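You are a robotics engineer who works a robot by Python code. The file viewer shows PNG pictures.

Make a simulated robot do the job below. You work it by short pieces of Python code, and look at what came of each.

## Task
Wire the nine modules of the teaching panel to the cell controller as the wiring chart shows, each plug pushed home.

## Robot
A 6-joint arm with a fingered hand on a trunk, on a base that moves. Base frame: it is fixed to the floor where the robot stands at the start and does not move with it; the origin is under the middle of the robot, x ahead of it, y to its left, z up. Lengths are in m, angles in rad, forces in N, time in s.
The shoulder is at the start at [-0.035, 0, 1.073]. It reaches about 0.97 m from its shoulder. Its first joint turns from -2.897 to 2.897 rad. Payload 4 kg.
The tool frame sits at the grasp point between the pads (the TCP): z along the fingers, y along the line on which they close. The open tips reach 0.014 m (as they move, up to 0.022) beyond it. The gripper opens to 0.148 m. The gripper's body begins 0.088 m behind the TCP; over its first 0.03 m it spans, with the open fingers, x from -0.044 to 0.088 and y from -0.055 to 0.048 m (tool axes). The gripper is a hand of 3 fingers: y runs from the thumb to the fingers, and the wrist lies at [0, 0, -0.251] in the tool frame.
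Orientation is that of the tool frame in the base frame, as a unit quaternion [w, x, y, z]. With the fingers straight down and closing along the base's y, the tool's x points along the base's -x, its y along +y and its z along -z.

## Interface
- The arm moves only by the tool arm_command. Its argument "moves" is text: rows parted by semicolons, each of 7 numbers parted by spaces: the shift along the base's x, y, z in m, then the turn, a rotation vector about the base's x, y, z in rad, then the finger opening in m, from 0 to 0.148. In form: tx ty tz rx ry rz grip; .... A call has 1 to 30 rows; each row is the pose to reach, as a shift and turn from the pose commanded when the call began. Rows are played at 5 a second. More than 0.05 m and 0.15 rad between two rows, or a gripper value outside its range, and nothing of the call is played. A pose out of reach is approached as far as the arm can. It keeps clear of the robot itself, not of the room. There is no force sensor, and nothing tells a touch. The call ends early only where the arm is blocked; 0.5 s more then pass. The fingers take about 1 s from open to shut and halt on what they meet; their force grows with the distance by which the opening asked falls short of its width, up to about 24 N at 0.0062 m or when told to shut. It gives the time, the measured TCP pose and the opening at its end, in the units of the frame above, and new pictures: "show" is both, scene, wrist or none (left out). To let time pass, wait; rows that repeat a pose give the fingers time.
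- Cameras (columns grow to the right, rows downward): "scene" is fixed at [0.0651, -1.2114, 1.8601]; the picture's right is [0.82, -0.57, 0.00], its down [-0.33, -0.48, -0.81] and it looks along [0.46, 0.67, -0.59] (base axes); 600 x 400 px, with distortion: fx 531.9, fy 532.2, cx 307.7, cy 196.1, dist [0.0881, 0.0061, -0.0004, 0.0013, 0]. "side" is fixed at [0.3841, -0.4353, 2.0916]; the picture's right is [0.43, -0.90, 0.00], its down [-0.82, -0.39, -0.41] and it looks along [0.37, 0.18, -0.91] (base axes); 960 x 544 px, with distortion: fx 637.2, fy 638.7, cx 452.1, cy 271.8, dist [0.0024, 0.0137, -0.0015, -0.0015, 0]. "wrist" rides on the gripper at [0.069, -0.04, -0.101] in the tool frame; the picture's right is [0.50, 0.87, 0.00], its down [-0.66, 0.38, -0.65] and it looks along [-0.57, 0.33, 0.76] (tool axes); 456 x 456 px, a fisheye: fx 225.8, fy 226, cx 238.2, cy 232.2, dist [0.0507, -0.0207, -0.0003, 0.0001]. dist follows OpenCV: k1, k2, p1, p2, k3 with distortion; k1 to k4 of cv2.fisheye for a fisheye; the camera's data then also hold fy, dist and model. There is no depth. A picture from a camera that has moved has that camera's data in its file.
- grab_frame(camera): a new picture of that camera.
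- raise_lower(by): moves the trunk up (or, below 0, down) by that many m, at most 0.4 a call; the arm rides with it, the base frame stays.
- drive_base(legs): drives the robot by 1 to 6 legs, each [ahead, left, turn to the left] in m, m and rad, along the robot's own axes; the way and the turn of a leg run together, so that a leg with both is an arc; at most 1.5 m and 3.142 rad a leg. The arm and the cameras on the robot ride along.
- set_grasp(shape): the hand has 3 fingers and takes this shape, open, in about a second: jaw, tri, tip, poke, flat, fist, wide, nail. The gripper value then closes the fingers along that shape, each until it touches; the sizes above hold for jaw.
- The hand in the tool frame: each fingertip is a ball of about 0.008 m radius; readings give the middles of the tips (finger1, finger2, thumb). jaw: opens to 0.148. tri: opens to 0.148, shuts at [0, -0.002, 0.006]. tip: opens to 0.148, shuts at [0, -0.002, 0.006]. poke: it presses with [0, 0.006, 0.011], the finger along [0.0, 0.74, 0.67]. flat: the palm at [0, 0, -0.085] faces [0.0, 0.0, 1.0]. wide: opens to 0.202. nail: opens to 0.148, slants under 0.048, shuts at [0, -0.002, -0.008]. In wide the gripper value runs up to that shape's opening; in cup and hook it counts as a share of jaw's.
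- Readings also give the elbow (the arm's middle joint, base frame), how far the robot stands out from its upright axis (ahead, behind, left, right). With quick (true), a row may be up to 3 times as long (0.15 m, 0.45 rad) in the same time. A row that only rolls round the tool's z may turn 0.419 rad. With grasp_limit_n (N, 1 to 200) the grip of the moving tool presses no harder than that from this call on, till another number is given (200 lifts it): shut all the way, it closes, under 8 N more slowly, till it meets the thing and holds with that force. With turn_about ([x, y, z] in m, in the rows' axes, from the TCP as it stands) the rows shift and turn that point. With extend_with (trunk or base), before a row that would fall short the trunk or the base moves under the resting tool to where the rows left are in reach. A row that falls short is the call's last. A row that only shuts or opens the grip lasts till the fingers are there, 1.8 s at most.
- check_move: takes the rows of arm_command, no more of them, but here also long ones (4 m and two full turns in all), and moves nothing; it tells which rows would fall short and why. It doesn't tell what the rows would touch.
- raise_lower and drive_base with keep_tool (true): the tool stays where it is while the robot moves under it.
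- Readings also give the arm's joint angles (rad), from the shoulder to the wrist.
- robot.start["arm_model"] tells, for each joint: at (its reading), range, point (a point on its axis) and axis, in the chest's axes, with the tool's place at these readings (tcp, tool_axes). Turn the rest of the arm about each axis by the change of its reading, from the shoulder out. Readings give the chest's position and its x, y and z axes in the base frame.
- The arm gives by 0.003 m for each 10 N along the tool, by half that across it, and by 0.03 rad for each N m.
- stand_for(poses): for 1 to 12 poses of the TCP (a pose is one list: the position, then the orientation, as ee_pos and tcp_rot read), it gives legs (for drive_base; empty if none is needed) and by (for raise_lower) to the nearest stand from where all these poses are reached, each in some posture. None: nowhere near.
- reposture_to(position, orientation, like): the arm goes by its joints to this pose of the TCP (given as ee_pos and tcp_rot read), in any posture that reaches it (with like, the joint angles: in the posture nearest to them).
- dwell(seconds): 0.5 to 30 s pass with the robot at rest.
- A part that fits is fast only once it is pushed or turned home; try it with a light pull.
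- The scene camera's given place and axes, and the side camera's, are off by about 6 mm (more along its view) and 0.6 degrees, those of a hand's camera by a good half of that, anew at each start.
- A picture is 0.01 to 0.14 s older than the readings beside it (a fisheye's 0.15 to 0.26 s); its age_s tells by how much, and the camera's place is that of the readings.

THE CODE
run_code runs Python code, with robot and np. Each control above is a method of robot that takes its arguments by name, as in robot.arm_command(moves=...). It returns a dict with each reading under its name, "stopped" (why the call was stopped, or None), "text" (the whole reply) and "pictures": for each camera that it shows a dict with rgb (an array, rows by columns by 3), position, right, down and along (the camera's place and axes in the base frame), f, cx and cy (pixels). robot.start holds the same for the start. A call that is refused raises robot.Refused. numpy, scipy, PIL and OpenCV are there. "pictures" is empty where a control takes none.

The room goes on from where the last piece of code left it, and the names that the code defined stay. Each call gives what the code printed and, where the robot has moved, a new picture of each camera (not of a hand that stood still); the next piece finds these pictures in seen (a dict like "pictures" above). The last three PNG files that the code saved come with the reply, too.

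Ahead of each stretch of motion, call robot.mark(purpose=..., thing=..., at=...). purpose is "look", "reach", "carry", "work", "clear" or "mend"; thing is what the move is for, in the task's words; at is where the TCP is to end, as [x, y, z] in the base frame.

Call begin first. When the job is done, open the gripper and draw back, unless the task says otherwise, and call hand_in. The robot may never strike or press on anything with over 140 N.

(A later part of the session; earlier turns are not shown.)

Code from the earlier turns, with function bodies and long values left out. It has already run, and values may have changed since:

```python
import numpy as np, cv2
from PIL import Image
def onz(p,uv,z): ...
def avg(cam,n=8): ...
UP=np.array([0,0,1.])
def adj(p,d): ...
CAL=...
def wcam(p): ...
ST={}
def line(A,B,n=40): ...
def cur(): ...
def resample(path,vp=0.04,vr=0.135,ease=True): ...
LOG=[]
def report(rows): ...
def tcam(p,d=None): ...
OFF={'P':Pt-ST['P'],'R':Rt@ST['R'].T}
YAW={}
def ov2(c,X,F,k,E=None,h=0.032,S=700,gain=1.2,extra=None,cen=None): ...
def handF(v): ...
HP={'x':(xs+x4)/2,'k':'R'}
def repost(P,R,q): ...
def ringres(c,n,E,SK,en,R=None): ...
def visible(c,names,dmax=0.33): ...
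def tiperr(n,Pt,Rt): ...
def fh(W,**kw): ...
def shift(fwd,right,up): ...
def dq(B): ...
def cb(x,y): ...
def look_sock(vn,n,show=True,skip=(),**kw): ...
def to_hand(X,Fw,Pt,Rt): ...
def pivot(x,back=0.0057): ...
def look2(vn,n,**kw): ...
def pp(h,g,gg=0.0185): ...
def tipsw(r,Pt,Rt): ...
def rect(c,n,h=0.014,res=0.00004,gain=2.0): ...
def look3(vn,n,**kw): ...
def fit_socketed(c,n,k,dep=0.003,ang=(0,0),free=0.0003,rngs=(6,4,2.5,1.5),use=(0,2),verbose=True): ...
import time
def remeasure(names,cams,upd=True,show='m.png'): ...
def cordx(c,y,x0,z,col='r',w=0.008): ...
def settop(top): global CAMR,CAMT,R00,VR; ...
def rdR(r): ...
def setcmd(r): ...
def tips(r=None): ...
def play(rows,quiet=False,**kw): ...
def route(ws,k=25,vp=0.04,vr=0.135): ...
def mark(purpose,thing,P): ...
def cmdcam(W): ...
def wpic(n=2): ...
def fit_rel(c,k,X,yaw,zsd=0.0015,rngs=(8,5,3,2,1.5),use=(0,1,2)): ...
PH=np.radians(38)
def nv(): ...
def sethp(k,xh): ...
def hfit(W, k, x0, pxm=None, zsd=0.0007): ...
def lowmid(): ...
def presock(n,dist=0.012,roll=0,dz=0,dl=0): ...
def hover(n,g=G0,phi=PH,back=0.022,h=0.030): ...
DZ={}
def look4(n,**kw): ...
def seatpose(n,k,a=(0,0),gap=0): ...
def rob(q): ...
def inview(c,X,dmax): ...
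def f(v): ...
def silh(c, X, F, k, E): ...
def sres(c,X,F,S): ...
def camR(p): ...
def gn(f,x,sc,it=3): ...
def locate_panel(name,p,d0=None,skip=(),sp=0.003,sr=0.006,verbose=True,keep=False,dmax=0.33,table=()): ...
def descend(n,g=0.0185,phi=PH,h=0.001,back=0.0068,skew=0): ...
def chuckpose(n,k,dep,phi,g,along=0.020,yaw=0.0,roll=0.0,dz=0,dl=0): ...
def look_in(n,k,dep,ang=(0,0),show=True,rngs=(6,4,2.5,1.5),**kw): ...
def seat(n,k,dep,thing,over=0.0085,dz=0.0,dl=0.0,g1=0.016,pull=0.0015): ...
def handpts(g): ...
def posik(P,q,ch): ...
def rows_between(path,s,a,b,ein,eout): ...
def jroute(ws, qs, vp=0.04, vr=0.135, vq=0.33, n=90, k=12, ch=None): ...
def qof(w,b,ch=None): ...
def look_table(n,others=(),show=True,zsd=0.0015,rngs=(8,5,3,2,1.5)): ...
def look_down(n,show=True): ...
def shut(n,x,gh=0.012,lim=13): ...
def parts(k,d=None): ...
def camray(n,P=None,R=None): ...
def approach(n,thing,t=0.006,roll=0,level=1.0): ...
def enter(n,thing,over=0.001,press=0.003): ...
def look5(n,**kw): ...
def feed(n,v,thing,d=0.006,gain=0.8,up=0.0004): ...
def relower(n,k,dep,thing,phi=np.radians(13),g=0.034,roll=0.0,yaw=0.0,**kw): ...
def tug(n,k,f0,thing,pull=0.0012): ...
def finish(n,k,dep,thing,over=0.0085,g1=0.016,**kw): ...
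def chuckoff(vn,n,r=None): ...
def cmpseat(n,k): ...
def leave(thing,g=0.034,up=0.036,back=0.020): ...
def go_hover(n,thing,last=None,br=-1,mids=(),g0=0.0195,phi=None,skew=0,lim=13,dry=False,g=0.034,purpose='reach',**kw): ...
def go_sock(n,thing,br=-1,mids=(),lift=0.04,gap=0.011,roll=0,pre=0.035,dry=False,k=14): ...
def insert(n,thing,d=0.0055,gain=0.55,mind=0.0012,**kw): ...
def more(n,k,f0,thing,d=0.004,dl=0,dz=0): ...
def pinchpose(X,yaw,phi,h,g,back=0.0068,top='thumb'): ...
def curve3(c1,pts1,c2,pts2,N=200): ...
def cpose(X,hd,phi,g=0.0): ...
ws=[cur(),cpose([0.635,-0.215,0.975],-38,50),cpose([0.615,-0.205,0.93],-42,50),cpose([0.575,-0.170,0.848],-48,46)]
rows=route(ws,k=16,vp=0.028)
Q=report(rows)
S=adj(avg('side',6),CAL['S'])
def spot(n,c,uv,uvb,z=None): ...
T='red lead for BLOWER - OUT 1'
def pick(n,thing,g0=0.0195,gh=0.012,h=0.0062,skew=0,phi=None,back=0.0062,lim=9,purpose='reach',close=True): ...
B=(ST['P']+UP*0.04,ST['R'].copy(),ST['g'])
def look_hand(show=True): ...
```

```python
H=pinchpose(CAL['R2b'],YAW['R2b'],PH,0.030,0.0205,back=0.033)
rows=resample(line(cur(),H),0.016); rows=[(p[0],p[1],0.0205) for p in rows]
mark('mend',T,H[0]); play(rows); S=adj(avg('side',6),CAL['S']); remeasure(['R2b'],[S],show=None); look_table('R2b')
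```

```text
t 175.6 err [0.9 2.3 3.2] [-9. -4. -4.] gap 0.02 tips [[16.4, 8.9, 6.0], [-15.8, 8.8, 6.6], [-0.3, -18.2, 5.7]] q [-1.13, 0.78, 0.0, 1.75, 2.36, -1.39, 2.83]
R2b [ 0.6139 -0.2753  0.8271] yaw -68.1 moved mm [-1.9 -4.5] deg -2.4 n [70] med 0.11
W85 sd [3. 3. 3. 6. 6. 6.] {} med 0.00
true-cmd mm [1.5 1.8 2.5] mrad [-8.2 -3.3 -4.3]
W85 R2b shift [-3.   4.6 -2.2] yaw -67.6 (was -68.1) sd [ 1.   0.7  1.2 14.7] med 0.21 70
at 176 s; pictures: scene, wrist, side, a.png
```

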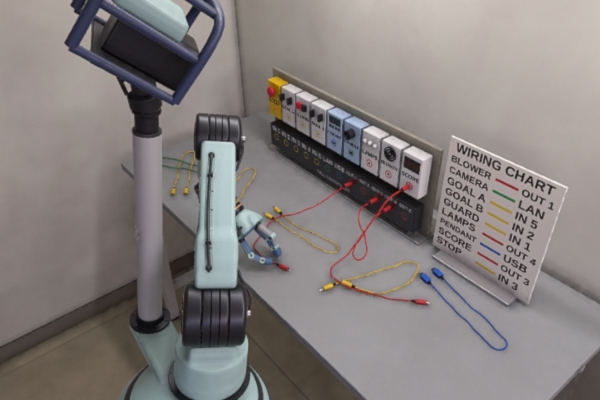

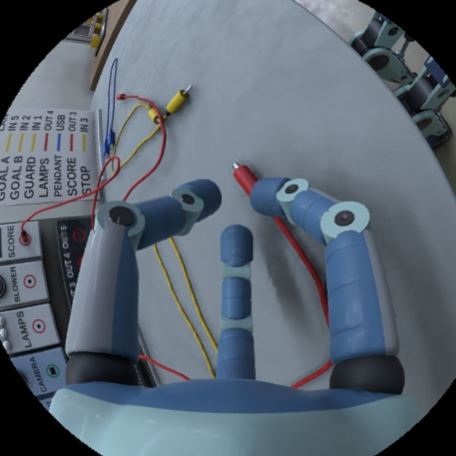

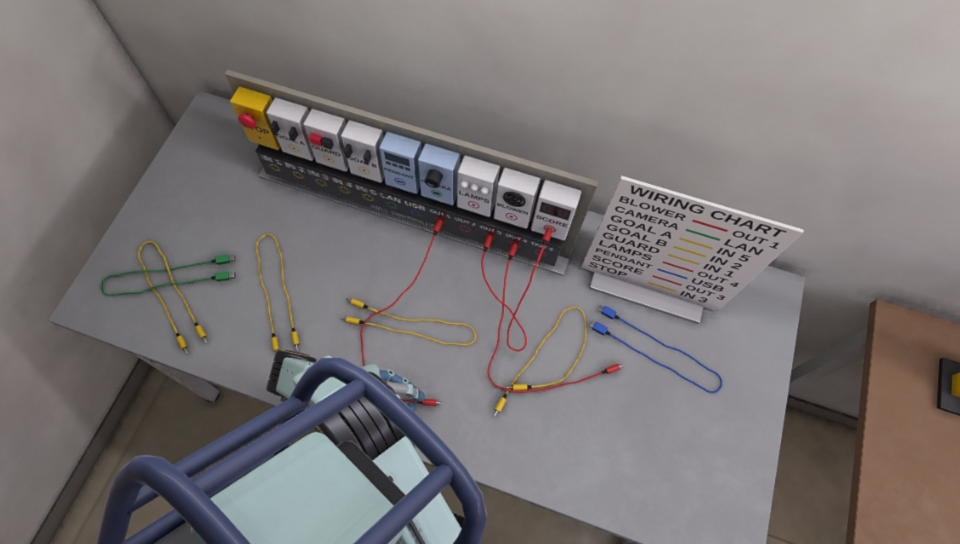

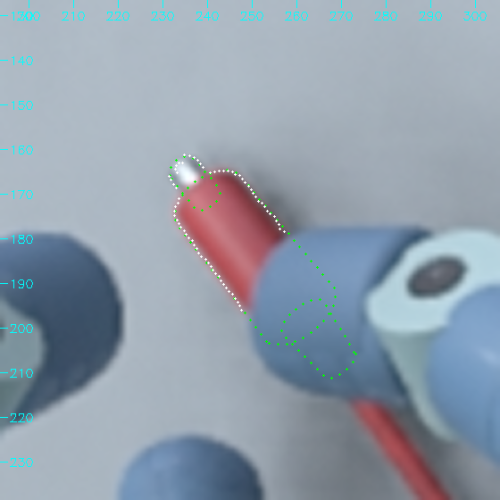

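```python
for i in range(4):
    r=robot.grab_frame(camera='wrist'); p=r['pictures']['wrist']; print(r['taken'],r['text'],{k:v for k,v in p.items() if k in('age_s','time','position')}); 
    X,y,E,sd,med=fit_rel(wcam(p),'R',CAL['R2b'],YAW['R2b']); print(np.round(X,4))
    time.sleep(0.4)
print(p.keys())
```

```text
taken {'position': array([ 0.5155, -0.2202,  0.9532]), 'age_s': 0.24}
[ 0.6109 -0.2706  0.825 ]
 taken {'position': array([ 0.5155, -0.2202,  0.9532]), 'age_s': 0.24}
[ 0.6108 -0.2706  0.8251]
 taken {'position': array([ 0.5155, -0.2202,  0.9532]), 'age_s': 0.24}
[ 0.6108 -0.2706  0.8251]
 taken {'position': array([ 0.5155, -0.2202,  0.9532]), 'age_s': 0.24}
[ 0.6109 -0.2707  0.825 ]
dict_keys(['position', 'right', 'down', 'along', 'f', 'cx', 'cy', 'fy', 'dist', 'model', 'age_s', 'rgb'])
at 176 s; pictures: none, as the robot has not moved
```

```python
_play=play if '_play' not in globals() else _play
def play(rows,settle=True,**kw):
    p=rows[-2][0] if len(rows)>1 else ST['P']
    if settle and np.linalg.norm(rows[-1][0]-p)>0.0025: rows=rows+[rows[-1]]
    return _play(rows,**kw)
a=np.array([np.cos(YAW['R2b']),np.sin(YAW['R2b']),0]); CAL['R2b']=CAL['R2b']+a*0.0053; OFF['P'][2]=0.0033
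x=pick('R2b',T,g0=0.0205,purpose='mend',close=False)
r=play([(ST['P'],ST['R'],0.0160)],grasp_limit_n=5); x,d,ne=look_down('R2b')
```

```text
t 177.1 err [1.1 0.9 3.1] [-1. -5. -2.] gap 0.0202 tips [[15.7, 6.8, 5.6], [-15.9, 6.8, 4.9], [-0.3, -18.2, 5.7]] q [-1.08, 0.79, 0.0, 1.81, 2.34, -1.32, 2.87]
deflection 2.1
grip fit [-2.2  5.6 12.6] [38.3 -0.8 -0.2] pivot [-2.3  9.1  8.2] n 130 med 0.23
tips mid rel. plug: along -6.5 left -2.2 above 3.6
t 178.0 err [ 0.1 -0.1  1. ] [-1. -5. -2.] gap 0.0172 tips [[11.7, 4.3, 4.3], [-12.4, 5.3, 3.4], [-0.5, -12.6, 4.3]] q [-1.08, 0.79, 0.0, 1.81, 2.33, -1.32, 2.87]
grip fit [-0.4  4.1 10.3] [37.9  1.8 -0.2] pivot [-0.3  7.6  5.8] n 62 med 0.25
tips mid rel. plug: along -5.6 left 0.1 above 3.4
at 178 s; pictures: scene, wrist, side, d.png
```

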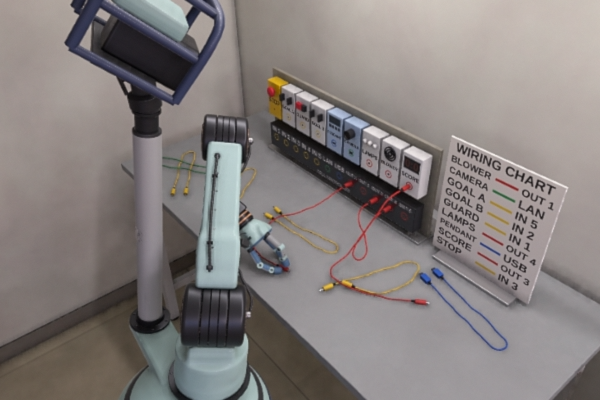

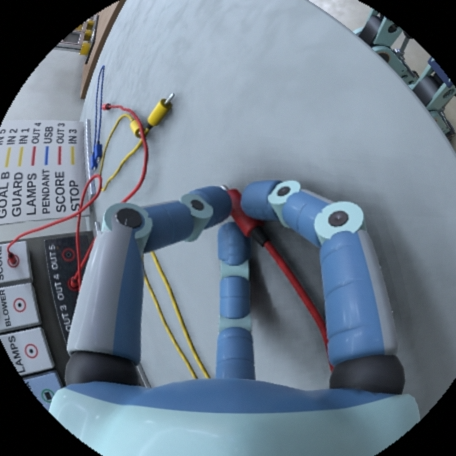

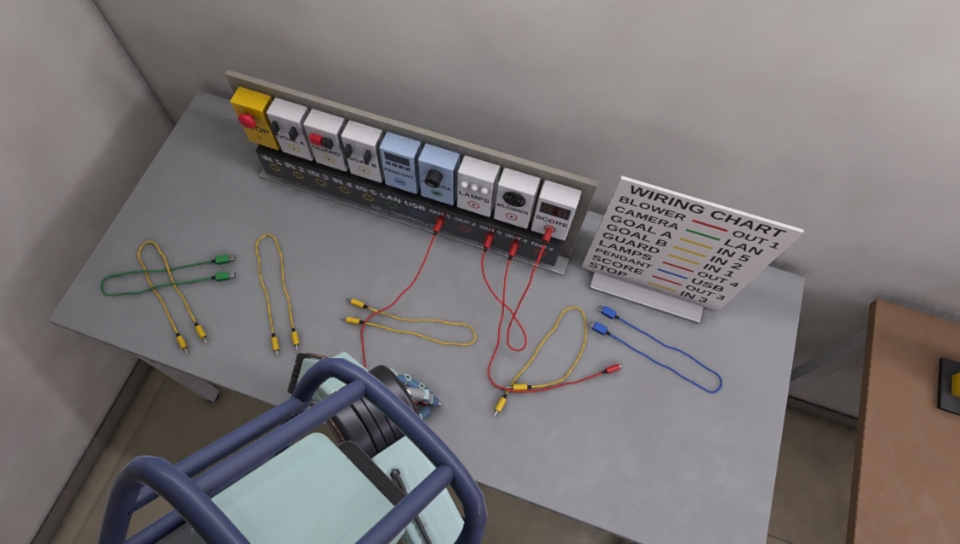

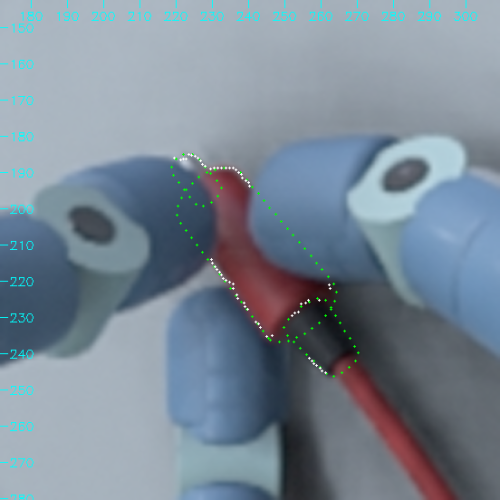

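```python
import glob, inspect
import re
defs={}
for f in sorted(glob.glob('lib*.py'),key=lambda s:int(re.sub(r'\D','',s) or 1)):
    txt=open(f).read()
    for m in re.finditer(r'^def (\w+)\(.*?(?=^\S|\Z)',txt,re.S|re.M):
        defs[m.group(1)]=(f,m.group(0))
def src(*names):
    for n in names:
        if n in defs: print('#',defs[n][0]); print(defs[n][1].rstrip())
        else: print('## missing',n)
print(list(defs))
src('_play','play','mark','cur','route','jroute','go_sock','presock','approach','enter','feed')
```

```text
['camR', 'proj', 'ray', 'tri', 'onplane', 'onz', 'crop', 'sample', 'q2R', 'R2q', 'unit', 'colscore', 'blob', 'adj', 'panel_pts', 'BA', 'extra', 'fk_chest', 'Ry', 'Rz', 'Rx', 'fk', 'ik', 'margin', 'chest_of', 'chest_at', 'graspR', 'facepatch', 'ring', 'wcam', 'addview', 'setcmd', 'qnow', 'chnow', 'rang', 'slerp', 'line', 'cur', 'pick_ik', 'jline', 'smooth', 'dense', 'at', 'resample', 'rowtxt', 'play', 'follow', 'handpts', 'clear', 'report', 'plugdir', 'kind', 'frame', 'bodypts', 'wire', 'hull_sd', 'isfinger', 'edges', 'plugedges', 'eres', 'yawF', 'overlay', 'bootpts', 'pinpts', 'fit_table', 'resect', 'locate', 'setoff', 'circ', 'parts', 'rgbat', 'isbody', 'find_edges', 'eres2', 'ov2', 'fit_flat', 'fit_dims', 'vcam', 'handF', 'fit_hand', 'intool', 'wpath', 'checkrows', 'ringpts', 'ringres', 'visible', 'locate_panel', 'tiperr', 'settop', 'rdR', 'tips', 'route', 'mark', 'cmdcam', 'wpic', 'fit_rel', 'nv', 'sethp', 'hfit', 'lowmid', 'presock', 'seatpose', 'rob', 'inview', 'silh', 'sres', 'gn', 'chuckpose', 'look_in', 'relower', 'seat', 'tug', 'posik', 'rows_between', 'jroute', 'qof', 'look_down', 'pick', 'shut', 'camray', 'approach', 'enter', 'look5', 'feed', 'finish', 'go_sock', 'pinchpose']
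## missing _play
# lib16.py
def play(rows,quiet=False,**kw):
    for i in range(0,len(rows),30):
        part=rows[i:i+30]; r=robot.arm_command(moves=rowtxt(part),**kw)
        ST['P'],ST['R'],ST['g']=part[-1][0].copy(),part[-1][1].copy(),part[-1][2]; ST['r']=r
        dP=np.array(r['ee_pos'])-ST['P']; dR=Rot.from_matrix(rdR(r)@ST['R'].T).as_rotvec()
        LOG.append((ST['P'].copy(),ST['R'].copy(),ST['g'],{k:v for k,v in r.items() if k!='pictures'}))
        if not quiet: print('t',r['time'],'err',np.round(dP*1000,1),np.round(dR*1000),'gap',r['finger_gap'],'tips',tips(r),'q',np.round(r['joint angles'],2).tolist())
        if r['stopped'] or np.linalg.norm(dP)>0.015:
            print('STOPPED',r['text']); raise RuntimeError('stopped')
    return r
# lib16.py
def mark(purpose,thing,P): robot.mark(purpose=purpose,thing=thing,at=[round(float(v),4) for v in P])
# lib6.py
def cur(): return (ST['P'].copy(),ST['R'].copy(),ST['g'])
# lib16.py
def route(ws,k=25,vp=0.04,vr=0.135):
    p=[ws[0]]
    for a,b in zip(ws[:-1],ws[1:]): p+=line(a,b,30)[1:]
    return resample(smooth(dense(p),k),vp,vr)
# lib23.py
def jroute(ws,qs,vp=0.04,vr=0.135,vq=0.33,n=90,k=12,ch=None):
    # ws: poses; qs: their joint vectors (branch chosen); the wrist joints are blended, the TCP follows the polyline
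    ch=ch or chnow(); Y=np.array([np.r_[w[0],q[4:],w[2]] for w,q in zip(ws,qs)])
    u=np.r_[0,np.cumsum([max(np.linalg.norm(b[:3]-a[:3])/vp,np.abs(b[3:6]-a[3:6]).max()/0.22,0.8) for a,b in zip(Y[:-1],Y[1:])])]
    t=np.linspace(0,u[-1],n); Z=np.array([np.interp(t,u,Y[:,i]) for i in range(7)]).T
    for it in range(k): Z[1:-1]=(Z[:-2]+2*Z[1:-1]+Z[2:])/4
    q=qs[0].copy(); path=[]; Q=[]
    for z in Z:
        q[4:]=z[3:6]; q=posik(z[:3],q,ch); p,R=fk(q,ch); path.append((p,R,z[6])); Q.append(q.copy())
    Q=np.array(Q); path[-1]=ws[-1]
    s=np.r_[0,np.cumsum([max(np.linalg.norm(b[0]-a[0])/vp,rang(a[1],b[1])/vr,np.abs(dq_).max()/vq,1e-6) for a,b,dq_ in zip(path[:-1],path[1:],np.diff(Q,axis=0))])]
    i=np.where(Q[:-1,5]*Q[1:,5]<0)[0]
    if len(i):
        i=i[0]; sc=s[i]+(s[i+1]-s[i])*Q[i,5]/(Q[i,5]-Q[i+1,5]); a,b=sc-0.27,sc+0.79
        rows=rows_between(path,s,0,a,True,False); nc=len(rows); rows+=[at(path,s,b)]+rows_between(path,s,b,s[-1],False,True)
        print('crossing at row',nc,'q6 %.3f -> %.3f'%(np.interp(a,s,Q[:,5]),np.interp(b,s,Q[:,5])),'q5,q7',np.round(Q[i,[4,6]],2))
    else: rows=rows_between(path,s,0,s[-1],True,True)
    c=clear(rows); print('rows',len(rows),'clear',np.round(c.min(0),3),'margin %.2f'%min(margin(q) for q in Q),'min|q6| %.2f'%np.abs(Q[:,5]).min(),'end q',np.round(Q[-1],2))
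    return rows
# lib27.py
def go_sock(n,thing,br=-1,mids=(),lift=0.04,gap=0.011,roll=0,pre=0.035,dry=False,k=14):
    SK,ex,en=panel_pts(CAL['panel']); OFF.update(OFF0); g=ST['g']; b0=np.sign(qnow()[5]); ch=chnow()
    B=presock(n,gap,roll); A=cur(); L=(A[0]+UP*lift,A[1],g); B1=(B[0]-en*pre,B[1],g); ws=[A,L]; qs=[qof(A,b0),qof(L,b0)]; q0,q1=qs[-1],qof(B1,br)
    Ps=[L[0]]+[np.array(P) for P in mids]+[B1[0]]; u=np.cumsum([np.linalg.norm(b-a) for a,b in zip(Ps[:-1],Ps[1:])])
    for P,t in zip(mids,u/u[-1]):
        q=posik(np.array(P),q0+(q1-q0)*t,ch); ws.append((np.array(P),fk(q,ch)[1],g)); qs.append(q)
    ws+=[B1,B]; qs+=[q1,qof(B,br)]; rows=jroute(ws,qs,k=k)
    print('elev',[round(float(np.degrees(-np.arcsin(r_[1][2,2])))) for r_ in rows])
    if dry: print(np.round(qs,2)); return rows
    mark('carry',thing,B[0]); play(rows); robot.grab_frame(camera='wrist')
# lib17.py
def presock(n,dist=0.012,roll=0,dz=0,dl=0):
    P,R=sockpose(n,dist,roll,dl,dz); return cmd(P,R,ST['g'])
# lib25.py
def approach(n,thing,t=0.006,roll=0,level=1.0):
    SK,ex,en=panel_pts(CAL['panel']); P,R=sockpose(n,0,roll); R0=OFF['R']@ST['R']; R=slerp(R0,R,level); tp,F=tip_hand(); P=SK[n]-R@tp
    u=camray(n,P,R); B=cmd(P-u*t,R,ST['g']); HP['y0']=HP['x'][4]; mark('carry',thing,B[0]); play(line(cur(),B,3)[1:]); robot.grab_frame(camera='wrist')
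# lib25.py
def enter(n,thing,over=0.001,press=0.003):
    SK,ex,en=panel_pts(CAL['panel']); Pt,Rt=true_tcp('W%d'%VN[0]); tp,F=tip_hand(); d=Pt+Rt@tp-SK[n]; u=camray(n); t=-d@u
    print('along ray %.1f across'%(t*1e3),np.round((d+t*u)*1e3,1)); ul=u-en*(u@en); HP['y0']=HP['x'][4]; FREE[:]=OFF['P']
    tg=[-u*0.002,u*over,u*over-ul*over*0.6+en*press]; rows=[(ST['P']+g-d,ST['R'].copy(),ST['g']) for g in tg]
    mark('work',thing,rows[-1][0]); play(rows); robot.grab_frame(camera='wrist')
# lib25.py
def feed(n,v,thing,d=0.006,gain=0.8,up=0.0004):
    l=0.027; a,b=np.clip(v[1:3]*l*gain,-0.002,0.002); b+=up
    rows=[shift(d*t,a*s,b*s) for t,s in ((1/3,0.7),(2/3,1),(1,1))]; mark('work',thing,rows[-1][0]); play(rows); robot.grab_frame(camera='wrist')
at 178 s; pictures: none, as the robot has not moved
```

```python
src('pinchpose','descend','cpose','go_hover','pick','shut','look_table','look_down','look_hand','look4','look5','look_in','sethp','relower','seat','finish','more','tug','leave','chuckpose','chuckoff')
```

```text
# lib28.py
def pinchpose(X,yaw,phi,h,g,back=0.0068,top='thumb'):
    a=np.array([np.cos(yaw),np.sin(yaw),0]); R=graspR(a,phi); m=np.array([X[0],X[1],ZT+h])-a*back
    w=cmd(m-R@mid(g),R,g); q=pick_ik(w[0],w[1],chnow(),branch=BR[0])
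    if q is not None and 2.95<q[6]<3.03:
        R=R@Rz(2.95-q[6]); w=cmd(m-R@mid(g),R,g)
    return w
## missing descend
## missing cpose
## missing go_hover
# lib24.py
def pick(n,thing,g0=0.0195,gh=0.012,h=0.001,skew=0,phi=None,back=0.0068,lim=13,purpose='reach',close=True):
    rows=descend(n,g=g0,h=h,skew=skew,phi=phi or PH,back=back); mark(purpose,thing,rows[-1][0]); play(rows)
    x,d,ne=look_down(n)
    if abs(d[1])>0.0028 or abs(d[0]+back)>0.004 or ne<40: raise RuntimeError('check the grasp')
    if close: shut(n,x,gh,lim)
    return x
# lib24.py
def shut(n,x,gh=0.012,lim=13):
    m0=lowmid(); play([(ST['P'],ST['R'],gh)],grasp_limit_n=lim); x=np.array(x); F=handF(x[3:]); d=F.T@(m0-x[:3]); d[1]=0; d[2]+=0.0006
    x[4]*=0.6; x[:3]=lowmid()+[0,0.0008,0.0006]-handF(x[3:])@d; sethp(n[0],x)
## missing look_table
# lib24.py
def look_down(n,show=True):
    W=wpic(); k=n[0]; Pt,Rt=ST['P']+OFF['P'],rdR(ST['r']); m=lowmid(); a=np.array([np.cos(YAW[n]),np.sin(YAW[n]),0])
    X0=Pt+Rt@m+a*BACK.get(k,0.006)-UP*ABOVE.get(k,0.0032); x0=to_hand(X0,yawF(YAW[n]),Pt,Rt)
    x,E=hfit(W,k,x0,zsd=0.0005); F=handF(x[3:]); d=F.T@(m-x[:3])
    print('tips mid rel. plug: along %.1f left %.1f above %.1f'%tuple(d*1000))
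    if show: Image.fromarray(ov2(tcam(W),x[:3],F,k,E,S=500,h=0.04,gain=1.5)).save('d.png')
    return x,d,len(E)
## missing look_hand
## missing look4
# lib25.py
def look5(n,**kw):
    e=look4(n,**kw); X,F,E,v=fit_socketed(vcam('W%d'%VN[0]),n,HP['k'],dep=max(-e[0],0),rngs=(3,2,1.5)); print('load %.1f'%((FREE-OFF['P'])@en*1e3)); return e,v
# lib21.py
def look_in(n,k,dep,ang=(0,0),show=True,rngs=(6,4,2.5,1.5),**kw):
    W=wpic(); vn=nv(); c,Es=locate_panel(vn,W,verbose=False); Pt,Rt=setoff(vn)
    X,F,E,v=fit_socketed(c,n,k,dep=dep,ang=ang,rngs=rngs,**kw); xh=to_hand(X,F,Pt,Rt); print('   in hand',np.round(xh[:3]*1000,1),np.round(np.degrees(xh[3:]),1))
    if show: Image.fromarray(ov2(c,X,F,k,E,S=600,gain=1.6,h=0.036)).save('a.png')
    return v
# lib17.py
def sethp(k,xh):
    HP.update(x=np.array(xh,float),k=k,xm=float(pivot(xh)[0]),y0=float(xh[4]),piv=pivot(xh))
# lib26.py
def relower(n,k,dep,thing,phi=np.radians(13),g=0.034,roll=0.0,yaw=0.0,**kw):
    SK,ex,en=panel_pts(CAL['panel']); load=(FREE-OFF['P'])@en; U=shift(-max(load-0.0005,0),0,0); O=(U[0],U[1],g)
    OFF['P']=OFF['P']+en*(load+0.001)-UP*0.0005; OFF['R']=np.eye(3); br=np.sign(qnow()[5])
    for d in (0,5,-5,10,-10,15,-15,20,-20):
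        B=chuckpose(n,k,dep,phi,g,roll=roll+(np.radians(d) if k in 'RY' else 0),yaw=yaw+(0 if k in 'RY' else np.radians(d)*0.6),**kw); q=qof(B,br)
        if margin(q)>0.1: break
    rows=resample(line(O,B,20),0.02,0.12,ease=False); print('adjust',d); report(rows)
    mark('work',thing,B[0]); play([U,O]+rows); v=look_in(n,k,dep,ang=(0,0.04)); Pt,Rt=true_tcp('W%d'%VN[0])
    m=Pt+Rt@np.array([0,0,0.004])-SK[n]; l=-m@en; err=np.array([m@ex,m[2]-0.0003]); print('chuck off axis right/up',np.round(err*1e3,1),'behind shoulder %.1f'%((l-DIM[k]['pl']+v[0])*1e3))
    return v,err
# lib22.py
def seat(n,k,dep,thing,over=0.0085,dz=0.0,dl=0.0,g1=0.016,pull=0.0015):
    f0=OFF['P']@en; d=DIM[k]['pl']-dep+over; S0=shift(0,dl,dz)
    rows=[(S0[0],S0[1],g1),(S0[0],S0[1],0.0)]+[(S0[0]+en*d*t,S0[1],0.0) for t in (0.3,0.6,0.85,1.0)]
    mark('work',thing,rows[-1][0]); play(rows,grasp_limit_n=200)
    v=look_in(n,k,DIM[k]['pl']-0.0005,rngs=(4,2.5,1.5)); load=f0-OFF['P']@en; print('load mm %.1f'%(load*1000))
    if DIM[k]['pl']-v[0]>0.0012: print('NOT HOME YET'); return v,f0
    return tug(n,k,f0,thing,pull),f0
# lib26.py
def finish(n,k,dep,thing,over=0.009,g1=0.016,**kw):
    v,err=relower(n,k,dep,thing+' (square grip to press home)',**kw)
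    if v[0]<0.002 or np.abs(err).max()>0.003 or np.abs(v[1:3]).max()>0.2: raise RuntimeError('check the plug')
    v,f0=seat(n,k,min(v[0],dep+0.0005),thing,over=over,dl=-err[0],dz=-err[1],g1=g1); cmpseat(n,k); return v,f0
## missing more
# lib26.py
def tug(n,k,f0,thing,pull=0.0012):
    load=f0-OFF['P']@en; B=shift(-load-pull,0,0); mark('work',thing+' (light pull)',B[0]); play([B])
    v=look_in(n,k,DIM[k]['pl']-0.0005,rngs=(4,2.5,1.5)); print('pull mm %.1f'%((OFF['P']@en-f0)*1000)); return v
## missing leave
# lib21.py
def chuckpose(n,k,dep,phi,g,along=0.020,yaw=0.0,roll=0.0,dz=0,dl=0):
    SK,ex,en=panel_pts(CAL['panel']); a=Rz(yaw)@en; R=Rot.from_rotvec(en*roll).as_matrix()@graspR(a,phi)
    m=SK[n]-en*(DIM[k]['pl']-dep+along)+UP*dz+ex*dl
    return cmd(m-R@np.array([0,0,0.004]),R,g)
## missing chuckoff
at 178 s; pictures: none, as the robot has not moved
```

```python
print(np.round(x[:3]*1e3,1),np.round(np.degrees(x[3:]),1),T,ST['g'],tips(ST['r']))
x,d,ne=look_down('R2b')
sethp('R',x); print(HP)
S=adj(avg('side',6),CAL['S']); C=adj(avg('scene',6),CAL['C'])
Image.fromarray(S['rgb'].astype(np.uint8)).save('s.png')
rows=go_sock('BLOWER',T,mids=[(0.68,-0.29,0.96),(0.80,-0.28,1.005)],dry=True)
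for r_ in rows: print(np.round(r_[0],3),end=' ')
```

```text
[-0.4  4.1 10.3] [37.9  1.8 -0.2] red lead for BLOWER - OUT 1 0.016 [[11.7, 4.3, 4.3], [-12.4, 5.3, 3.4], [-0.5, -12.6, 4.3]]
grip fit [ 0.6  4.2 10.3] [37.5  1.1 -0.2] pivot [0.7 7.7 5.8] n 81 med 0.22
tips mid rel. plug: along -5.4 left 1.0 above 3.5
{'x': array([ 0.0006,  0.0042,  0.0103,  0.6548,  0.0192, -0.0042]), 'k': 'R', 'E': array([[242.9016, 233.8669,   0.    ],
       [242.3094, 233.061 ,   0.    ],
       [241.9276, 232.106 ,   0.    ],
       [241.0758, 231.4838,   0.    ],
       [239.9515, 229.8293,   0.    ],
       [238.9549, 228.0844,   0.    ],
       [238.7758, 226.9859,   0.    ],
       [237.9787, 226.325 ,   0.    ],
       [237.8436, 225.1954,   0.    ],
       [235.8271, 222.9473,   0.    ],
       [235.155 , 222.1979,   0.    ],
       [228.933 , 187.6581,   0.    ],
       [229.9321, 187.4672,   0.    ],
       [230.876 , 187.025 ,   0.    ],
       [231.8704, 186.7713,   0.    ],
       [232.8928, 186.6754,   0.    ],
       [233.9449, 186.7135,   0.    ],
       [234.908 , 187.253 ,   0.    ],
       [235.8008, 187.6891,   0.    ],
       [236.3435, 188.5286,   0.    ],
       [237.2488, 188.9596,   0.    ],
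       [237.8086, 189.7881,   0.    ],
       [238.3539, 190.6315,   0.    ],
       [239.0504, 191.3559,   0.    ],
       [261.1558, 219.7704,   0.    ],
       [261.6084, 220.6379,   0.    ],
       [262.3119, 221.2578,   0.    ],
       [262.7393, 222.1665,   0.    ],
       [262.7055, 223.1879,   0.    ],
       [262.5136, 224.1827,   0.    ],
       [262.1172, 225.1265,   0.    ],
       [248.1352, 235.5022,   0.    ],
       [247.1696, 235.1547,   0.    ],
       [217.5106, 188.1321,   1.    ],
       [217.2399, 186.9211,   1.    ],
       [219.0354, 186.215 ,   1.    ],
       [219.2911, 185.3684,   1.    ],
       [220.9326, 182.9731,   1.    ],
       [221.9679, 182.9159,   1.    ],
       [222.9627, 183.0168,   1.    ],
       [223.874 , 183.2089,   1.    ],
       [224.7115, 183.6602,   1.    ],
       [225.6009, 184.1561,   1.    ],
       [226.0414, 185.0899,   1.    ],
       [226.5083, 185.9926,   1.    ],
       [227.1917, 186.7284,   1.    ],
       [267.4619, 239.4324,   2.    ],
       [267.6004, 240.2166,   2.    ],
       [267.2339, 241.0132,   2.    ],
       [266.8895, 241.9885,   2.    ],
       [266.232 , 242.7504,   2.    ],
       [265.2498, 243.138 ,   2.    ],
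       [264.7805, 244.1666,   2.    ],
       [263.9971, 244.8279,   2.    ],
       [263.0265, 245.1881,   2.    ],
       [262.0036, 245.3766,   2.    ],
       [261.1109, 245.8464,   2.    ],
       [260.1629, 245.6862,   2.    ],
       [259.4601, 245.2279,   2.    ],
       [258.7654, 244.5621,   2.    ],
       [257.9568, 243.9483,   2.    ],
       [257.2698, 243.2215,   2.    ],
       [256.7601, 242.3302,   2.    ],
       [255.9174, 241.748 ,   2.    ],
       [255.2206, 241.0304,   2.    ],
       [254.7054, 240.1442,   2.    ],
       [253.7878, 239.6316,   2.    ],
       [253.0616, 238.9413,   2.    ],
       [252.5766, 238.027 ,   2.    ],
       [251.9011, 237.2896,   2.    ],
       [250.9968, 236.7646,   2.    ],
       [250.4998, 235.8615,   2.    ],
       [249.8134, 235.1343,   2.    ],
       [249.2062, 234.3335,   2.    ],
       [248.2021, 233.8854,   2.    ],
       [247.9511, 232.8703,   2.    ],
       [247.5037, 231.9343,   2.    ],
       [247.9351, 230.9729,   2.    ],
       [248.0061, 229.8082,   2.    ],
       [249.9157, 228.7179,   2.    ],
       [251.122 , 227.0789,   2.    ],
       [252.0344, 226.6101,   2.    ],
       [252.8643, 226.0508,   2.    ],
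       [253.8746, 225.7995,   2.    ],
       [254.7804, 225.4175,   2.    ],
       [255.6375, 224.9653,   2.    ],
       [261.1235, 226.8177,   2.    ],
       [261.259 , 227.8947,   2.    ],
       [261.7518, 228.7649,   2.    ],
       [262.077 , 229.7321,   2.    ],
       [262.7261, 230.5118,   2.    ],
       [263.0443, 231.4831,   2.    ],
       [263.9049, 232.1404,   2.    ],
       [264.1004, 233.1827,   2.    ],
       [264.7443, 233.9654,   2.    ],
       [265.1204, 234.9031,   2.    ],
       [265.8022, 235.6639,   2.    ],
       [266.2786, 236.5437,   2.    ],
       [266.8314, 237.3791,   2.    ],
       [267.2505, 238.2919,   2.    ],
       [267.7055, 239.184 ,   2.    ]]), 'piv': array([0.0007, 0.0077, 0.0058]), 'y0': 0.019162104006512658, 'xm': 0.0006908236897164092}
rows 14 clear [0.011 0.017 0.138 0.662] margin 0.14 min|q6| 0.39 end q [-0.52  0.37  0.    1.82  1.35 -0.39  2.02]
elev [38, 39, 42, 44, 45, 46, 45, 43, 42, 40, 39, 38, 38, 38]
[[-1.08  0.8   0.    1.8   2.33 -1.32  2.87]
 [-1.09  0.71  0.    1.82  2.35 -1.37  2.82]
 [-1.01  0.32  0.    2.12  2.   -1.06  2.6 ]
 [-0.77  0.23  0.    2.09  1.59 -0.71  2.34]
 [-0.55  0.31  0.    1.94  1.26 -0.43  2.13]
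 [-0.52  0.37  0.    1.82  1.35 -0.39  2.02]]
[ 0.609 -0.273  0.85 ] [ 0.615 -0.274  0.879] [ 0.632 -0.278  0.902] [ 0.649 -0.282  0.923] [ 0.668 -0.287  0.945] [ 0.693 -0.289  0.964] [ 0.726 -0.286  0.977] [ 0.759 -0.283  0.99 ] [ 0.793 -0.281  1.002] [ 0.828 -0.282  1.007] [ 0.863 -0.286  1.009] [ 0.899 -0.288  1.011] [ 0.924 -0.287  1.012] [ 0.936 -0.285  1.012] look4 (n, **kw)
at 178 s; pictures: d.png, s.png
```

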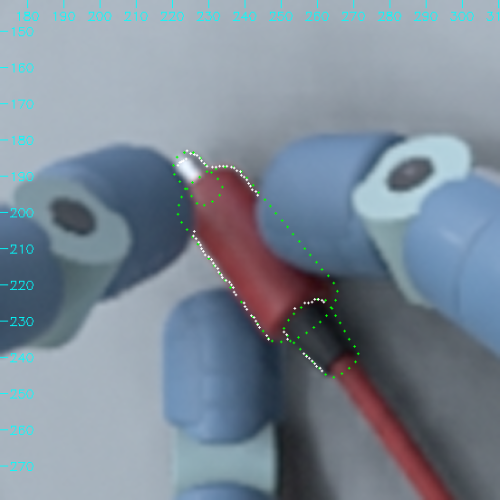

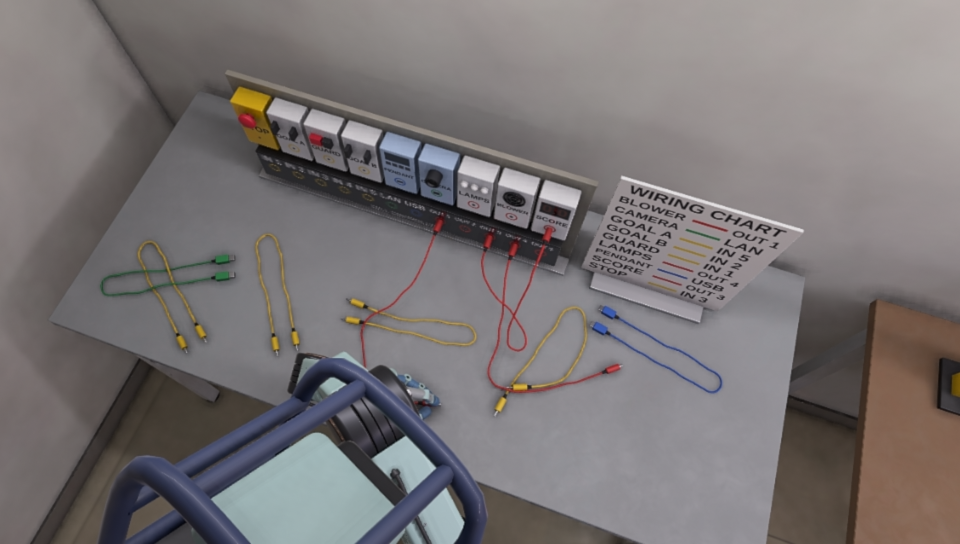

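```python
ST['g']=0.012
go_sock('BLOWER',T,mids=[(0.68,-0.29,0.96),(0.80,-0.28,1.005)])
e=look4('BLOWER')
```

```text
rows 14 clear [0.012 0.018 0.138 0.662] margin 0.14 min|q6| 0.39 end q [-0.52  0.37  0.    1.82  1.35 -0.39  2.02]
elev [38, 39, 42, 44, 45, 46, 45, 43, 42, 40, 39, 38, 38, 38]
t 181.8 err [ 0.4  1.6 -0.1] [ 3.  0. -3.] gap 0.0115 tips [[11.7, 7.1, 6.4], [-11.9, 6.2, 5.8], [0.3, -13.9, 6.5]] q [-0.52, 0.37, 0.0, 1.82, 1.34, -0.4, 2.03]
true-cmd mm [-4.9  1.3 -0.2] mrad [ 2.2  2.4 -1.2]
centre [-0.2  6.8 13.7] pitch/yaw/roll [32.4  0.9 -0.2] sd [0.5 1.7 1.2 6.4 2.2 0.1] pinch [-0.1  9.9  8.9] tip [-0.6 -5.5 33.2] n [0, 0, 7] med 0.21
tip: gap 14.41 right -1.00 up -8.31 mm | axis right 0.2 up -5.4 roll 0.3 deg
tips mid rel. plug: along -6.4 left -0.0 above 4.2
at 182 s; pictures: scene, wrist, side, a.png
```

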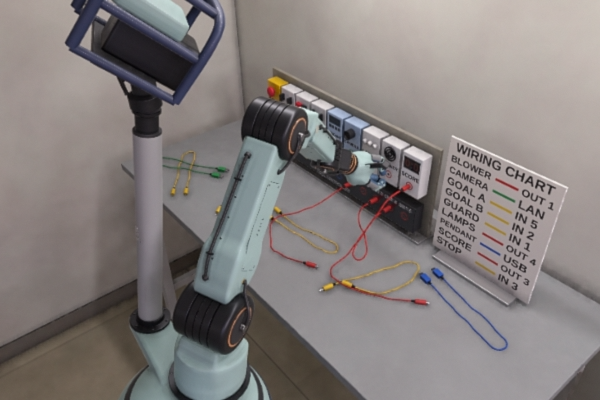

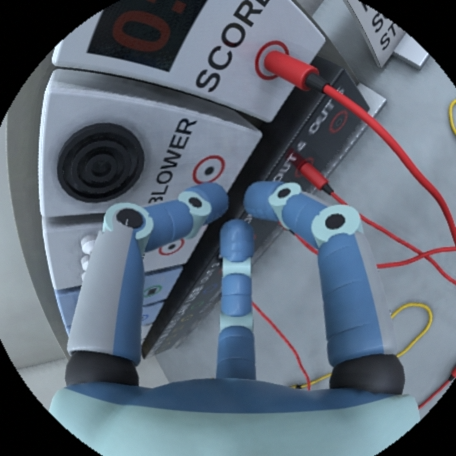

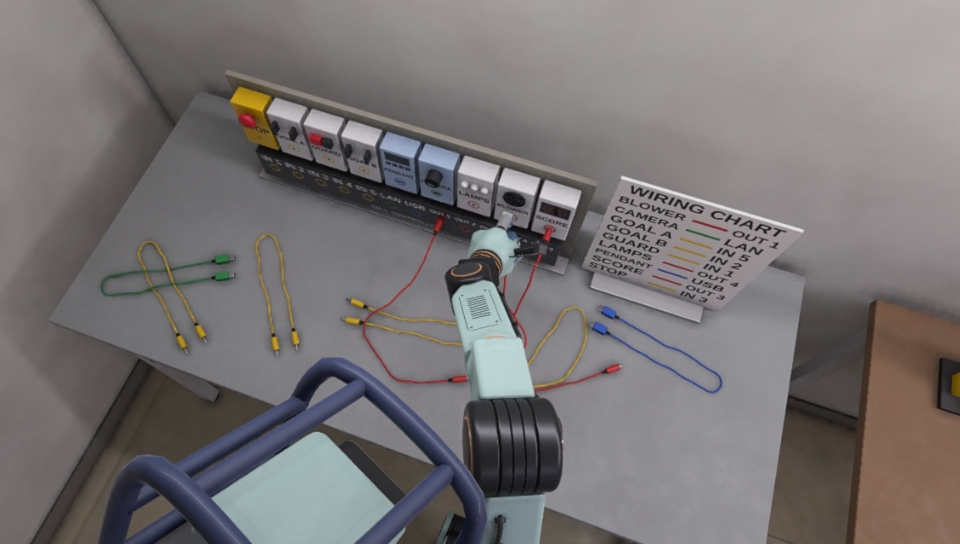

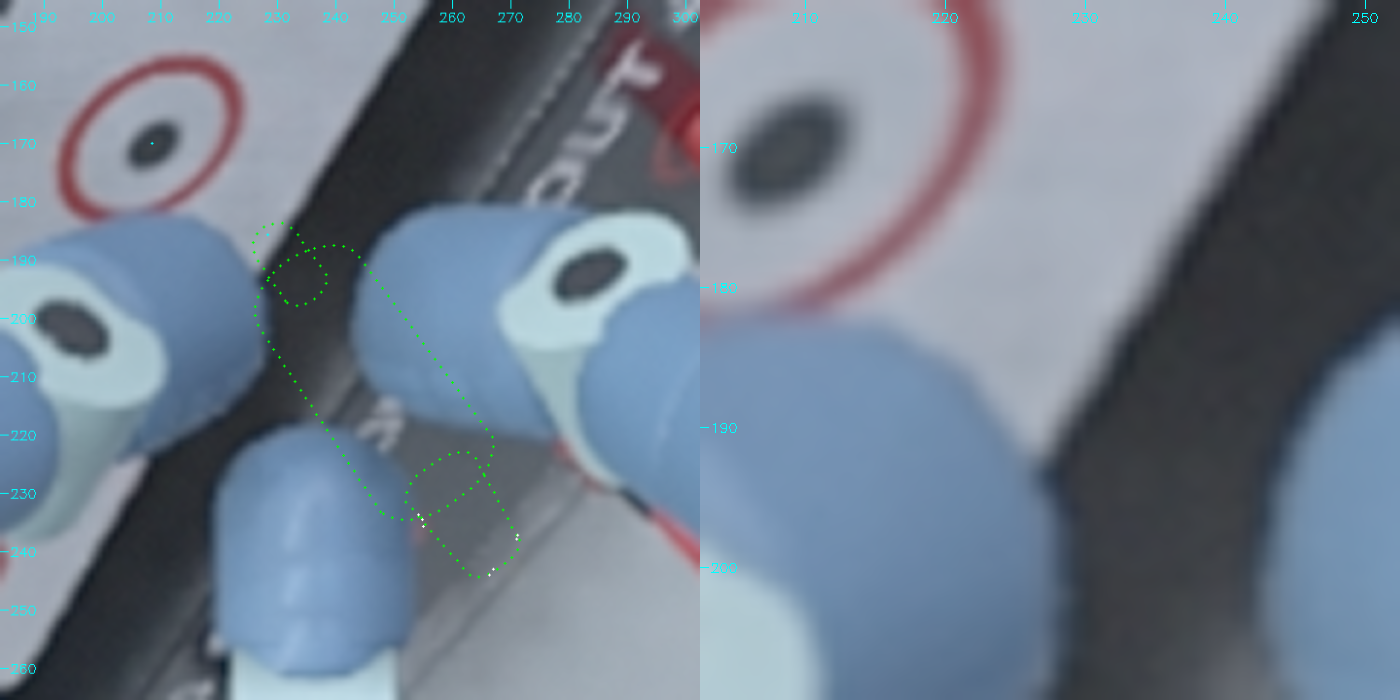

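```python
src('handpts','clear','graspR','wcam','frame','bodypts')
import dis
print(len(LOG))
for P,R,g,r in LOG:
    try:
        t=np.array(tips(r)); print('%6.1f z%.3f el%3.0f g%.4f gap%.4f'%(r['time'],P[2],np.degrees(-np.arcsin(R[2,2])),g,r['finger_gap']),t.tolist())
    except Exception as e: print('x',e)
print(list(LOG[-1][3].keys())); print(LOG[-1][3]['text'])
```

```text
900 el 38 g0.0120 gap0.0146 [[11.1, 3.3, 3.3], [-11.2, 5.0, 3.9], [0.0, -5.4, 2.0]]
  62.5 z0.899 el 38 g0.0280 gap0.0230 [[13.0, 5.7, 4.3], [-15.4, 6.2, 3.6], [0.2, -11.0, 2.3]]
  64.8 z0.892 el 13 g0.0340 gap0.0353 [[21.9, 13.3, 5.8], [-22.0, 11.2, 5.9], [0.4, -26.2, 5.4]]
  66.3 z0.892 el 13 g0.0000 gap0.0182 [[9.8, 5.3, 2.7], [-9.8, 5.2, 2.9], [1.0, -12.4, 2.2]]
  67.2 z0.894 el 13 g0.0000 gap0.0184 [[10.0, 5.3, 3.5], [-10.2, 6.1, 3.2], [0.3, -11.3, 3.2]]
  67.8 z0.894 el 13 g0.0000 gap0.0184 [[10.0, 5.3, 3.5], [-10.2, 6.1, 3.2], [0.3, -11.3, 3.2]]
  68.3 z0.894 el 13 g0.0000 gap0.0188 [[10.0, 5.3, 3.5], [-10.2, 6.1, 3.2], [-0.1, -10.5, 1.5]]
  68.8 z0.894 el 13 g0.0000 gap0.0183 [[10.0, 5.3, 3.5], [-10.2, 6.1, 3.2], [-0.7, -11.3, 3.3]]
  70.0 z0.894 el 13 g0.0340 gap0.0344 [[20.5, 12.6, 5.6], [-21.2, 12.3, 5.8], [-0.7, -24.0, 6.1]]
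  75.5 z0.860 el 38 g0.0185 gap0.0197 [[15.8, 9.0, 6.3], [-15.0, 9.9, 6.7], [-0.4, -17.9, 5.9]]
  76.6 z0.829 el 38 g0.0185 gap0.0192 [[15.8, 9.0, 6.3], [-12.3, 8.8, 4.3], [0.1, -13.7, 4.2]]
  77.5 z0.829 el 38 g0.0120 gap0.0180 [[5.7, 2.9, 1.5], [-9.0, 9.0, 4.3], [-0.1, -11.9, 3.4]]
  80.8 z0.902 el 37 g0.0120 gap0.0158 [[4.3, 2.0, 0.9], [-11.5, 8.1, 4.5], [0.2, -12.5, 5.3]]
  81.8 z0.906 el 37 g0.0120 gap0.0154 [[6.0, 4.4, 2.1], [-12.7, 7.1, 5.3], [0.2, -12.5, 5.3]]
  83.1 z0.906 el 37 g0.0120 gap0.0129 [[6.7, 4.1, 2.7], [-6.7, 4.3, 2.0], [-0.4, -9.8, 4.1]]
  85.3 z0.860 el 38 g0.0205 gap0.0203 [[15.9, 8.4, 5.4], [-15.6, 8.8, 6.0], [0.5, -18.9, 6.3]]
  86.5 z0.831 el 38 g0.0205 gap0.0208 [[15.9, 8.4, 5.4], [-14.1, 10.5, 5.9], [-0.3, -15.1, 5.5]]
  87.4 z0.831 el 38 g0.0165 gap0.0166 [[4.5, 2.0, 0.4], [-6.5, 8.5, 3.1], [-0.3, -11.8, 3.8]]
  88.1 z0.831 el 38 g0.0165 gap0.0161 [[10.7, 5.2, 3.2], [-8.6, 9.8, 4.1], [-0.3, -11.8, 3.8]]
  90.4 z0.901 el 37 g0.0100 gap0.0142 [[8.9, 4.3, 4.3], [-10.3, 8.8, 5.5], [-0.1, -13.7, 5.9]]
  91.3 z0.904 el 42 g0.0100 gap0.0133 [[8.9, 4.3, 4.3], [-7.7, 7.4, 4.1], [0.1, -11.7, 4.3]]
  95.3 z0.859 el 38 g0.0185 gap0.0191 [[14.2, 8.6, 6.3], [-14.8, 8.6, 5.9], [-0.2, -16.9, 6.4]]
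  96.6 z0.827 el 38 g0.0185 gap0.0193 [[13.5, 3.4, 3.8], [-13.3, 4.0, 3.5], [-0.2, -16.9, 6.4]]
  97.5 z0.827 el 38 g0.0120 gap0.0152 [[10.9, 2.4, 2.9], [-11.9, 2.9, 3.1], [0.0, -10.3, 4.7]]
  99.0 z0.898 el 38 g0.0120 gap0.0153 [[11.6, 2.8, 3.8], [-12.5, 2.3, 3.7], [0.5, -8.5, 2.5]]
  99.9 z0.902 el 36 g0.0120 gap0.0147 [[11.1, 2.7, 3.4], [-11.6, 3.1, 4.2], [-0.1, -8.0, 1.8]]
 100.8 z0.900 el 36 g0.0120 gap0.0152 [[11.1, 2.7, 3.4], [-11.6, 3.1, 4.2], [0.4, -7.2, 2.6]]
 101.7 z0.901 el 36 g0.0120 gap0.0152 [[11.1, 2.7, 3.4], [-11.7, 4.8, 3.7], [0.4, -7.2, 2.6]]
 104.1 z0.893 el 13 g0.0340 gap0.0349 [[21.4, 11.7, 5.4], [-20.3, 11.7, 5.9], [-0.3, -28.0, 7.3]]
 106.1 z0.893 el 13 g0.0000 gap0.0170 [[9.6, 6.3, 2.8], [-8.6, 6.2, 2.9], [-0.4, -11.1, 3.0]]
 106.6 z0.893 el 13 g0.0000 gap0.0168 [[9.6, 6.3, 2.8], [-10.4, 6.4, 3.5], [-0.3, -11.7, 4.9]]
 107.7 z0.893 el 13 g0.0340 gap0.0348 [[21.1, 11.8, 6.3], [-21.4, 11.7, 5.8], [-0.2, -25.3, 4.6]]
 111.2 z0.859 el 38 g0.0195 gap0.0191 [[16.7, 9.2, 5.7], [-15.2, 9.4, 6.7], [-0.2, -18.2, 6.3]]
 112.5 z0.827 el 38 g0.0195 gap0.0194 [[14.6, 4.4, 3.1], [-15.3, 4.5, 4.7], [-0.2, -18.2, 6.3]]
 113.6 z0.827 el 38 g0.0120 gap0.0163 [[10.8, 1.7, 2.5], [-12.1, 1.8, 2.6], [0.1, -9.2, 2.8]]
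 116.5 z1.010 el 37 g0.0120 gap0.0153 [[11.4, 2.6, 2.6], [-11.0, 3.4, 2.9], [-0.8, -7.5, 2.5]]
 117.5 z1.013 el 35 g0.0120 gap0.0153 [[11.4, 2.6, 2.6], [-11.0, 3.4, 2.9], [-0.3, -8.2, 2.9]]
 118.6 z1.009 el 35 g0.0120 gap0.0144 [[11.2, 4.0, 2.9], [-11.0, 3.5, 2.7], [-0.3, -8.2, 2.9]]
 119.7 z1.011 el 35 g0.0120 gap0.0163 [[11.2, 4.0, 2.9], [-11.0, 3.5, 2.7], [-0.4, -5.6, 1.0]]
 122.1 z1.002 el 13 g0.0340 gap0.0334 [[21.7, 11.7, 7.0], [-22.0, 12.6, 5.2], [-0.5, -25.2, 6.5]]
 124.5 z1.002 el 13 g0.0000 gap0.0082 [[10.3, 7.1, 6.0], [-8.6, 6.4, 5.3], [-0.3, -10.1, 5.6]]
 125.0 z1.002 el 13 g0.0000 gap0.0077 [[9.5, 6.0, 5.7], [-9.6, 4.5, 5.0], [-0.4, -11.1, 4.6]]
 125.9 z1.003 el 13 g0.0000 gap0.0083 [[10.2, 6.4, 5.4], [-8.5, 6.1, 4.5], [0.2, -10.4, 4.7]]
 126.4 z1.003 el 13 g0.0000 gap0.0078 [[9.8, 6.2, 5.9], [-9.0, 4.6, 4.8], [0.6, -10.9, 5.0]]
 127.5 z1.003 el 13 g0.0340 gap0.0358 [[22.0, 13.3, 6.2], [-21.6, 11.3, 6.3], [-0.2, -26.6, 4.8]]
 130.9 z0.858 el 38 g0.0195 gap0.0200 [[14.9, 9.1, 5.5], [-16.0, 9.6, 6.0], [0.2, -18.2, 5.9]]
 132.2 z0.826 el 38 g0.0195 gap0.0205 [[14.4, 1.5, 4.4], [-15.4, 2.2, 4.1], [0.2, -18.2, 5.9]]
 132.9 z0.826 el 38 g0.0120 gap0.0164 [[10.4, -0.3, 2.3], [-12.2, 0.5, 4.5], [-0.1, -11.8, 3.8]]
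 136.3 z0.899 el 38 g0.0120 gap0.0145 [[11.1, 2.4, 2.5], [-11.1, 2.0, 3.8], [-0.3, -7.7, 2.3]]
 137.2 z0.905 el 35 g0.0120 gap0.0143 [[11.1, 2.4, 2.5], [-10.5, 2.1, 3.3], [-0.3, -7.7, 2.3]]
 138.3 z0.902 el 35 g0.0120 gap0.0152 [[11.1, 2.4, 2.5], [-10.5, 2.1, 3.3], [-0.3, -6.9, 0.4]]
 139.4 z0.902 el 35 g0.0120 gap0.0148 [[10.9, 3.4, 3.1], [-10.8, 3.4, 4.0], [0.4, -6.9, 1.7]]
 141.9 z0.893 el 13 g0.0340 gap0.0352 [[20.3, 12.4, 5.9], [-20.9, 12.1, 5.9], [0.1, -27.5, 6.1]]
 144.0 z0.894 el 13 g0.0000 gap0.0097 [[11.3, 7.2, 5.8], [-8.7, 4.2, 3.1], [0.0, -9.8, 4.6]]
 144.5 z0.894 el 13 g0.0000 gap0.0098 [[9.8, 7.4, 4.9], [-8.0, 5.1, 4.1], [0.0, -9.8, 4.6]]
 145.0 z0.894 el 13 g0.0000 gap0.0099 [[9.8, 7.4, 4.9], [-8.2, 6.0, 3.8], [0.0, -9.8, 4.6]]
 145.7 z0.894 el 13 g0.0000 gap0.0091 [[9.8, 7.4, 4.9], [-8.9, 4.7, 4.7], [0.0, -9.8, 4.6]]
 146.8 z0.894 el 13 g0.0340 gap0.0360 [[21.6, 13.4, 6.2], [-22.0, 12.7, 5.9], [-0.9, -24.8, 6.0]]
 150.8 z0.858 el 38 g0.0195 gap0.0194 [[14.5, 9.5, 5.4], [-14.8, 8.2, 5.7], [-0.3, -17.5, 5.3]]
 152.1 z0.831 el 38 g0.0195 gap0.0192 [[15.6, 4.1, 4.6], [-15.2, 4.6, 5.0], [-0.3, -17.5, 5.3]]
 153.0 z0.831 el 38 g0.0120 gap0.0149 [[11.7, 3.3, 3.8], [-11.3, 2.0, 3.5], [-0.3, -8.1, 3.8]]
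 157.2 z1.011 el 38 g0.0120 gap0.0129 [[12.5, 6.4, 5.3], [-11.7, 6.6, 6.2], [0.1, -13.8, 6.1]]
 159.3 z0.924 el 50 g0.0320 gap0.0334 [[21.2, 12.5, 5.6], [-21.1, 12.3, 6.0], [-0.1, -23.8, 5.7]]
 161.3 z0.881 el 50 g0.0000 gap0.0000 [[6.8, 5.4, 6.7], [-9.0, 5.0, 6.5], [-0.1, -10.4, 7.1]]
 164.0 z0.976 el 50 g0.0000 gap0.0000 [[7.0, 2.0, 7.6], [-6.0, 2.4, 7.0], [0.1, -7.9, 7.9]]
 165.8 z1.041 el 50 g0.0000 gap0.0000 [[7.0, 2.0, 7.6], [-6.0, 2.4, 7.0], [0.1, -7.9, 7.9]]
 169.6 z0.849 el 46 g0.0300 gap0.0307 [[20.6, 11.6, 6.3], [-20.8, 12.1, 6.4], [0.5, -22.7, 6.2]]
 171.3 z0.858 el 38 g0.0195 gap0.0198 [[13.0, 7.5, 4.6], [-14.6, 8.0, 5.2], [-0.7, -17.9, 5.6]]
 172.6 z0.833 el 38 g0.0195 gap0.0205 [[14.5, 5.6, 5.4], [-15.0, 5.5, 5.3], [-0.7, -17.9, 5.6]]
 173.3 z0.833 el 38 g0.0120 gap0.0147 [[11.6, 3.8, 4.3], [-11.5, 2.7, 3.4], [0.1, -8.3, 3.1]]
 174.8 z0.873 el 38 g0.0120 gap0.0138 [[7.1, 3.3, 1.9], [-6.6, 3.7, 1.6], [-0.1, -6.5, 2.1]]
 175.6 z0.857 el 38 g0.0205 gap0.0200 [[16.4, 8.9, 6.0], [-15.8, 8.8, 6.6], [-0.3, -18.2, 5.7]]
 177.1 z0.835 el 38 g0.0205 gap0.0202 [[15.7, 6.8, 5.6], [-15.9, 6.8, 4.9], [-0.3, -18.2, 5.7]]
 178.0 z0.835 el 38 g0.0160 gap0.0172 [[11.7, 4.3, 4.3], [-12.4, 5.3, 3.4], [-0.5, -12.6, 4.3]]
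 181.8 z1.012 el 38 g0.0120 gap0.0115 [[11.7, 7.1, 6.4], [-11.9, 6.2, 5.8], [0.3, -13.9, 6.5]]
['stopped', 'text', 'time', 'ee_pos', 'tcp_rot', 'finger_gap', 'shape', 'fingertips', 'joint angles', 'elbow', "joints allow a turn about the tool's z of", 'trunk travel left (down, up)', 'robot x, y, heading', 'stands out', 'chest position', 'chest axes']
time: 181.8
ee_pos: [0.9367, -0.2839, 1.0114]
tcp_rot: [-0.326, 0.658, -0.611, 0.297]
finger_gap: 0.0115
shape: tri
fingertips: [[0.0117, 0.0071, 0.0064], [-0.0119, 0.0062, 0.0058], [0.0003, -0.0139, 0.0065]]
joint angles: [-0.518, 0.372, 0.0, 1.824, 1.34, -0.396, 2.028]
elbow: [0.5108, -0.4485, 1.3769]
joints allow a turn about the tool's z of: [0.873, -5.061]
trunk travel left (down, up): [-0.225, 0.092]
robot x, y, heading: [0.3369, -0.5321, -0.009]
stands out: [0.62, 0.302, 0.356, 0.26]
chest position: [0.2732, -0.5338, 1.0777]
chest axes: [[0.9857, -0.0061, -0.1686], [0.0062, 1.0, 0.0], [0.1686, -0.001, 0.9857]]
at 182 s; pictures: none, as the robot has not moved
```

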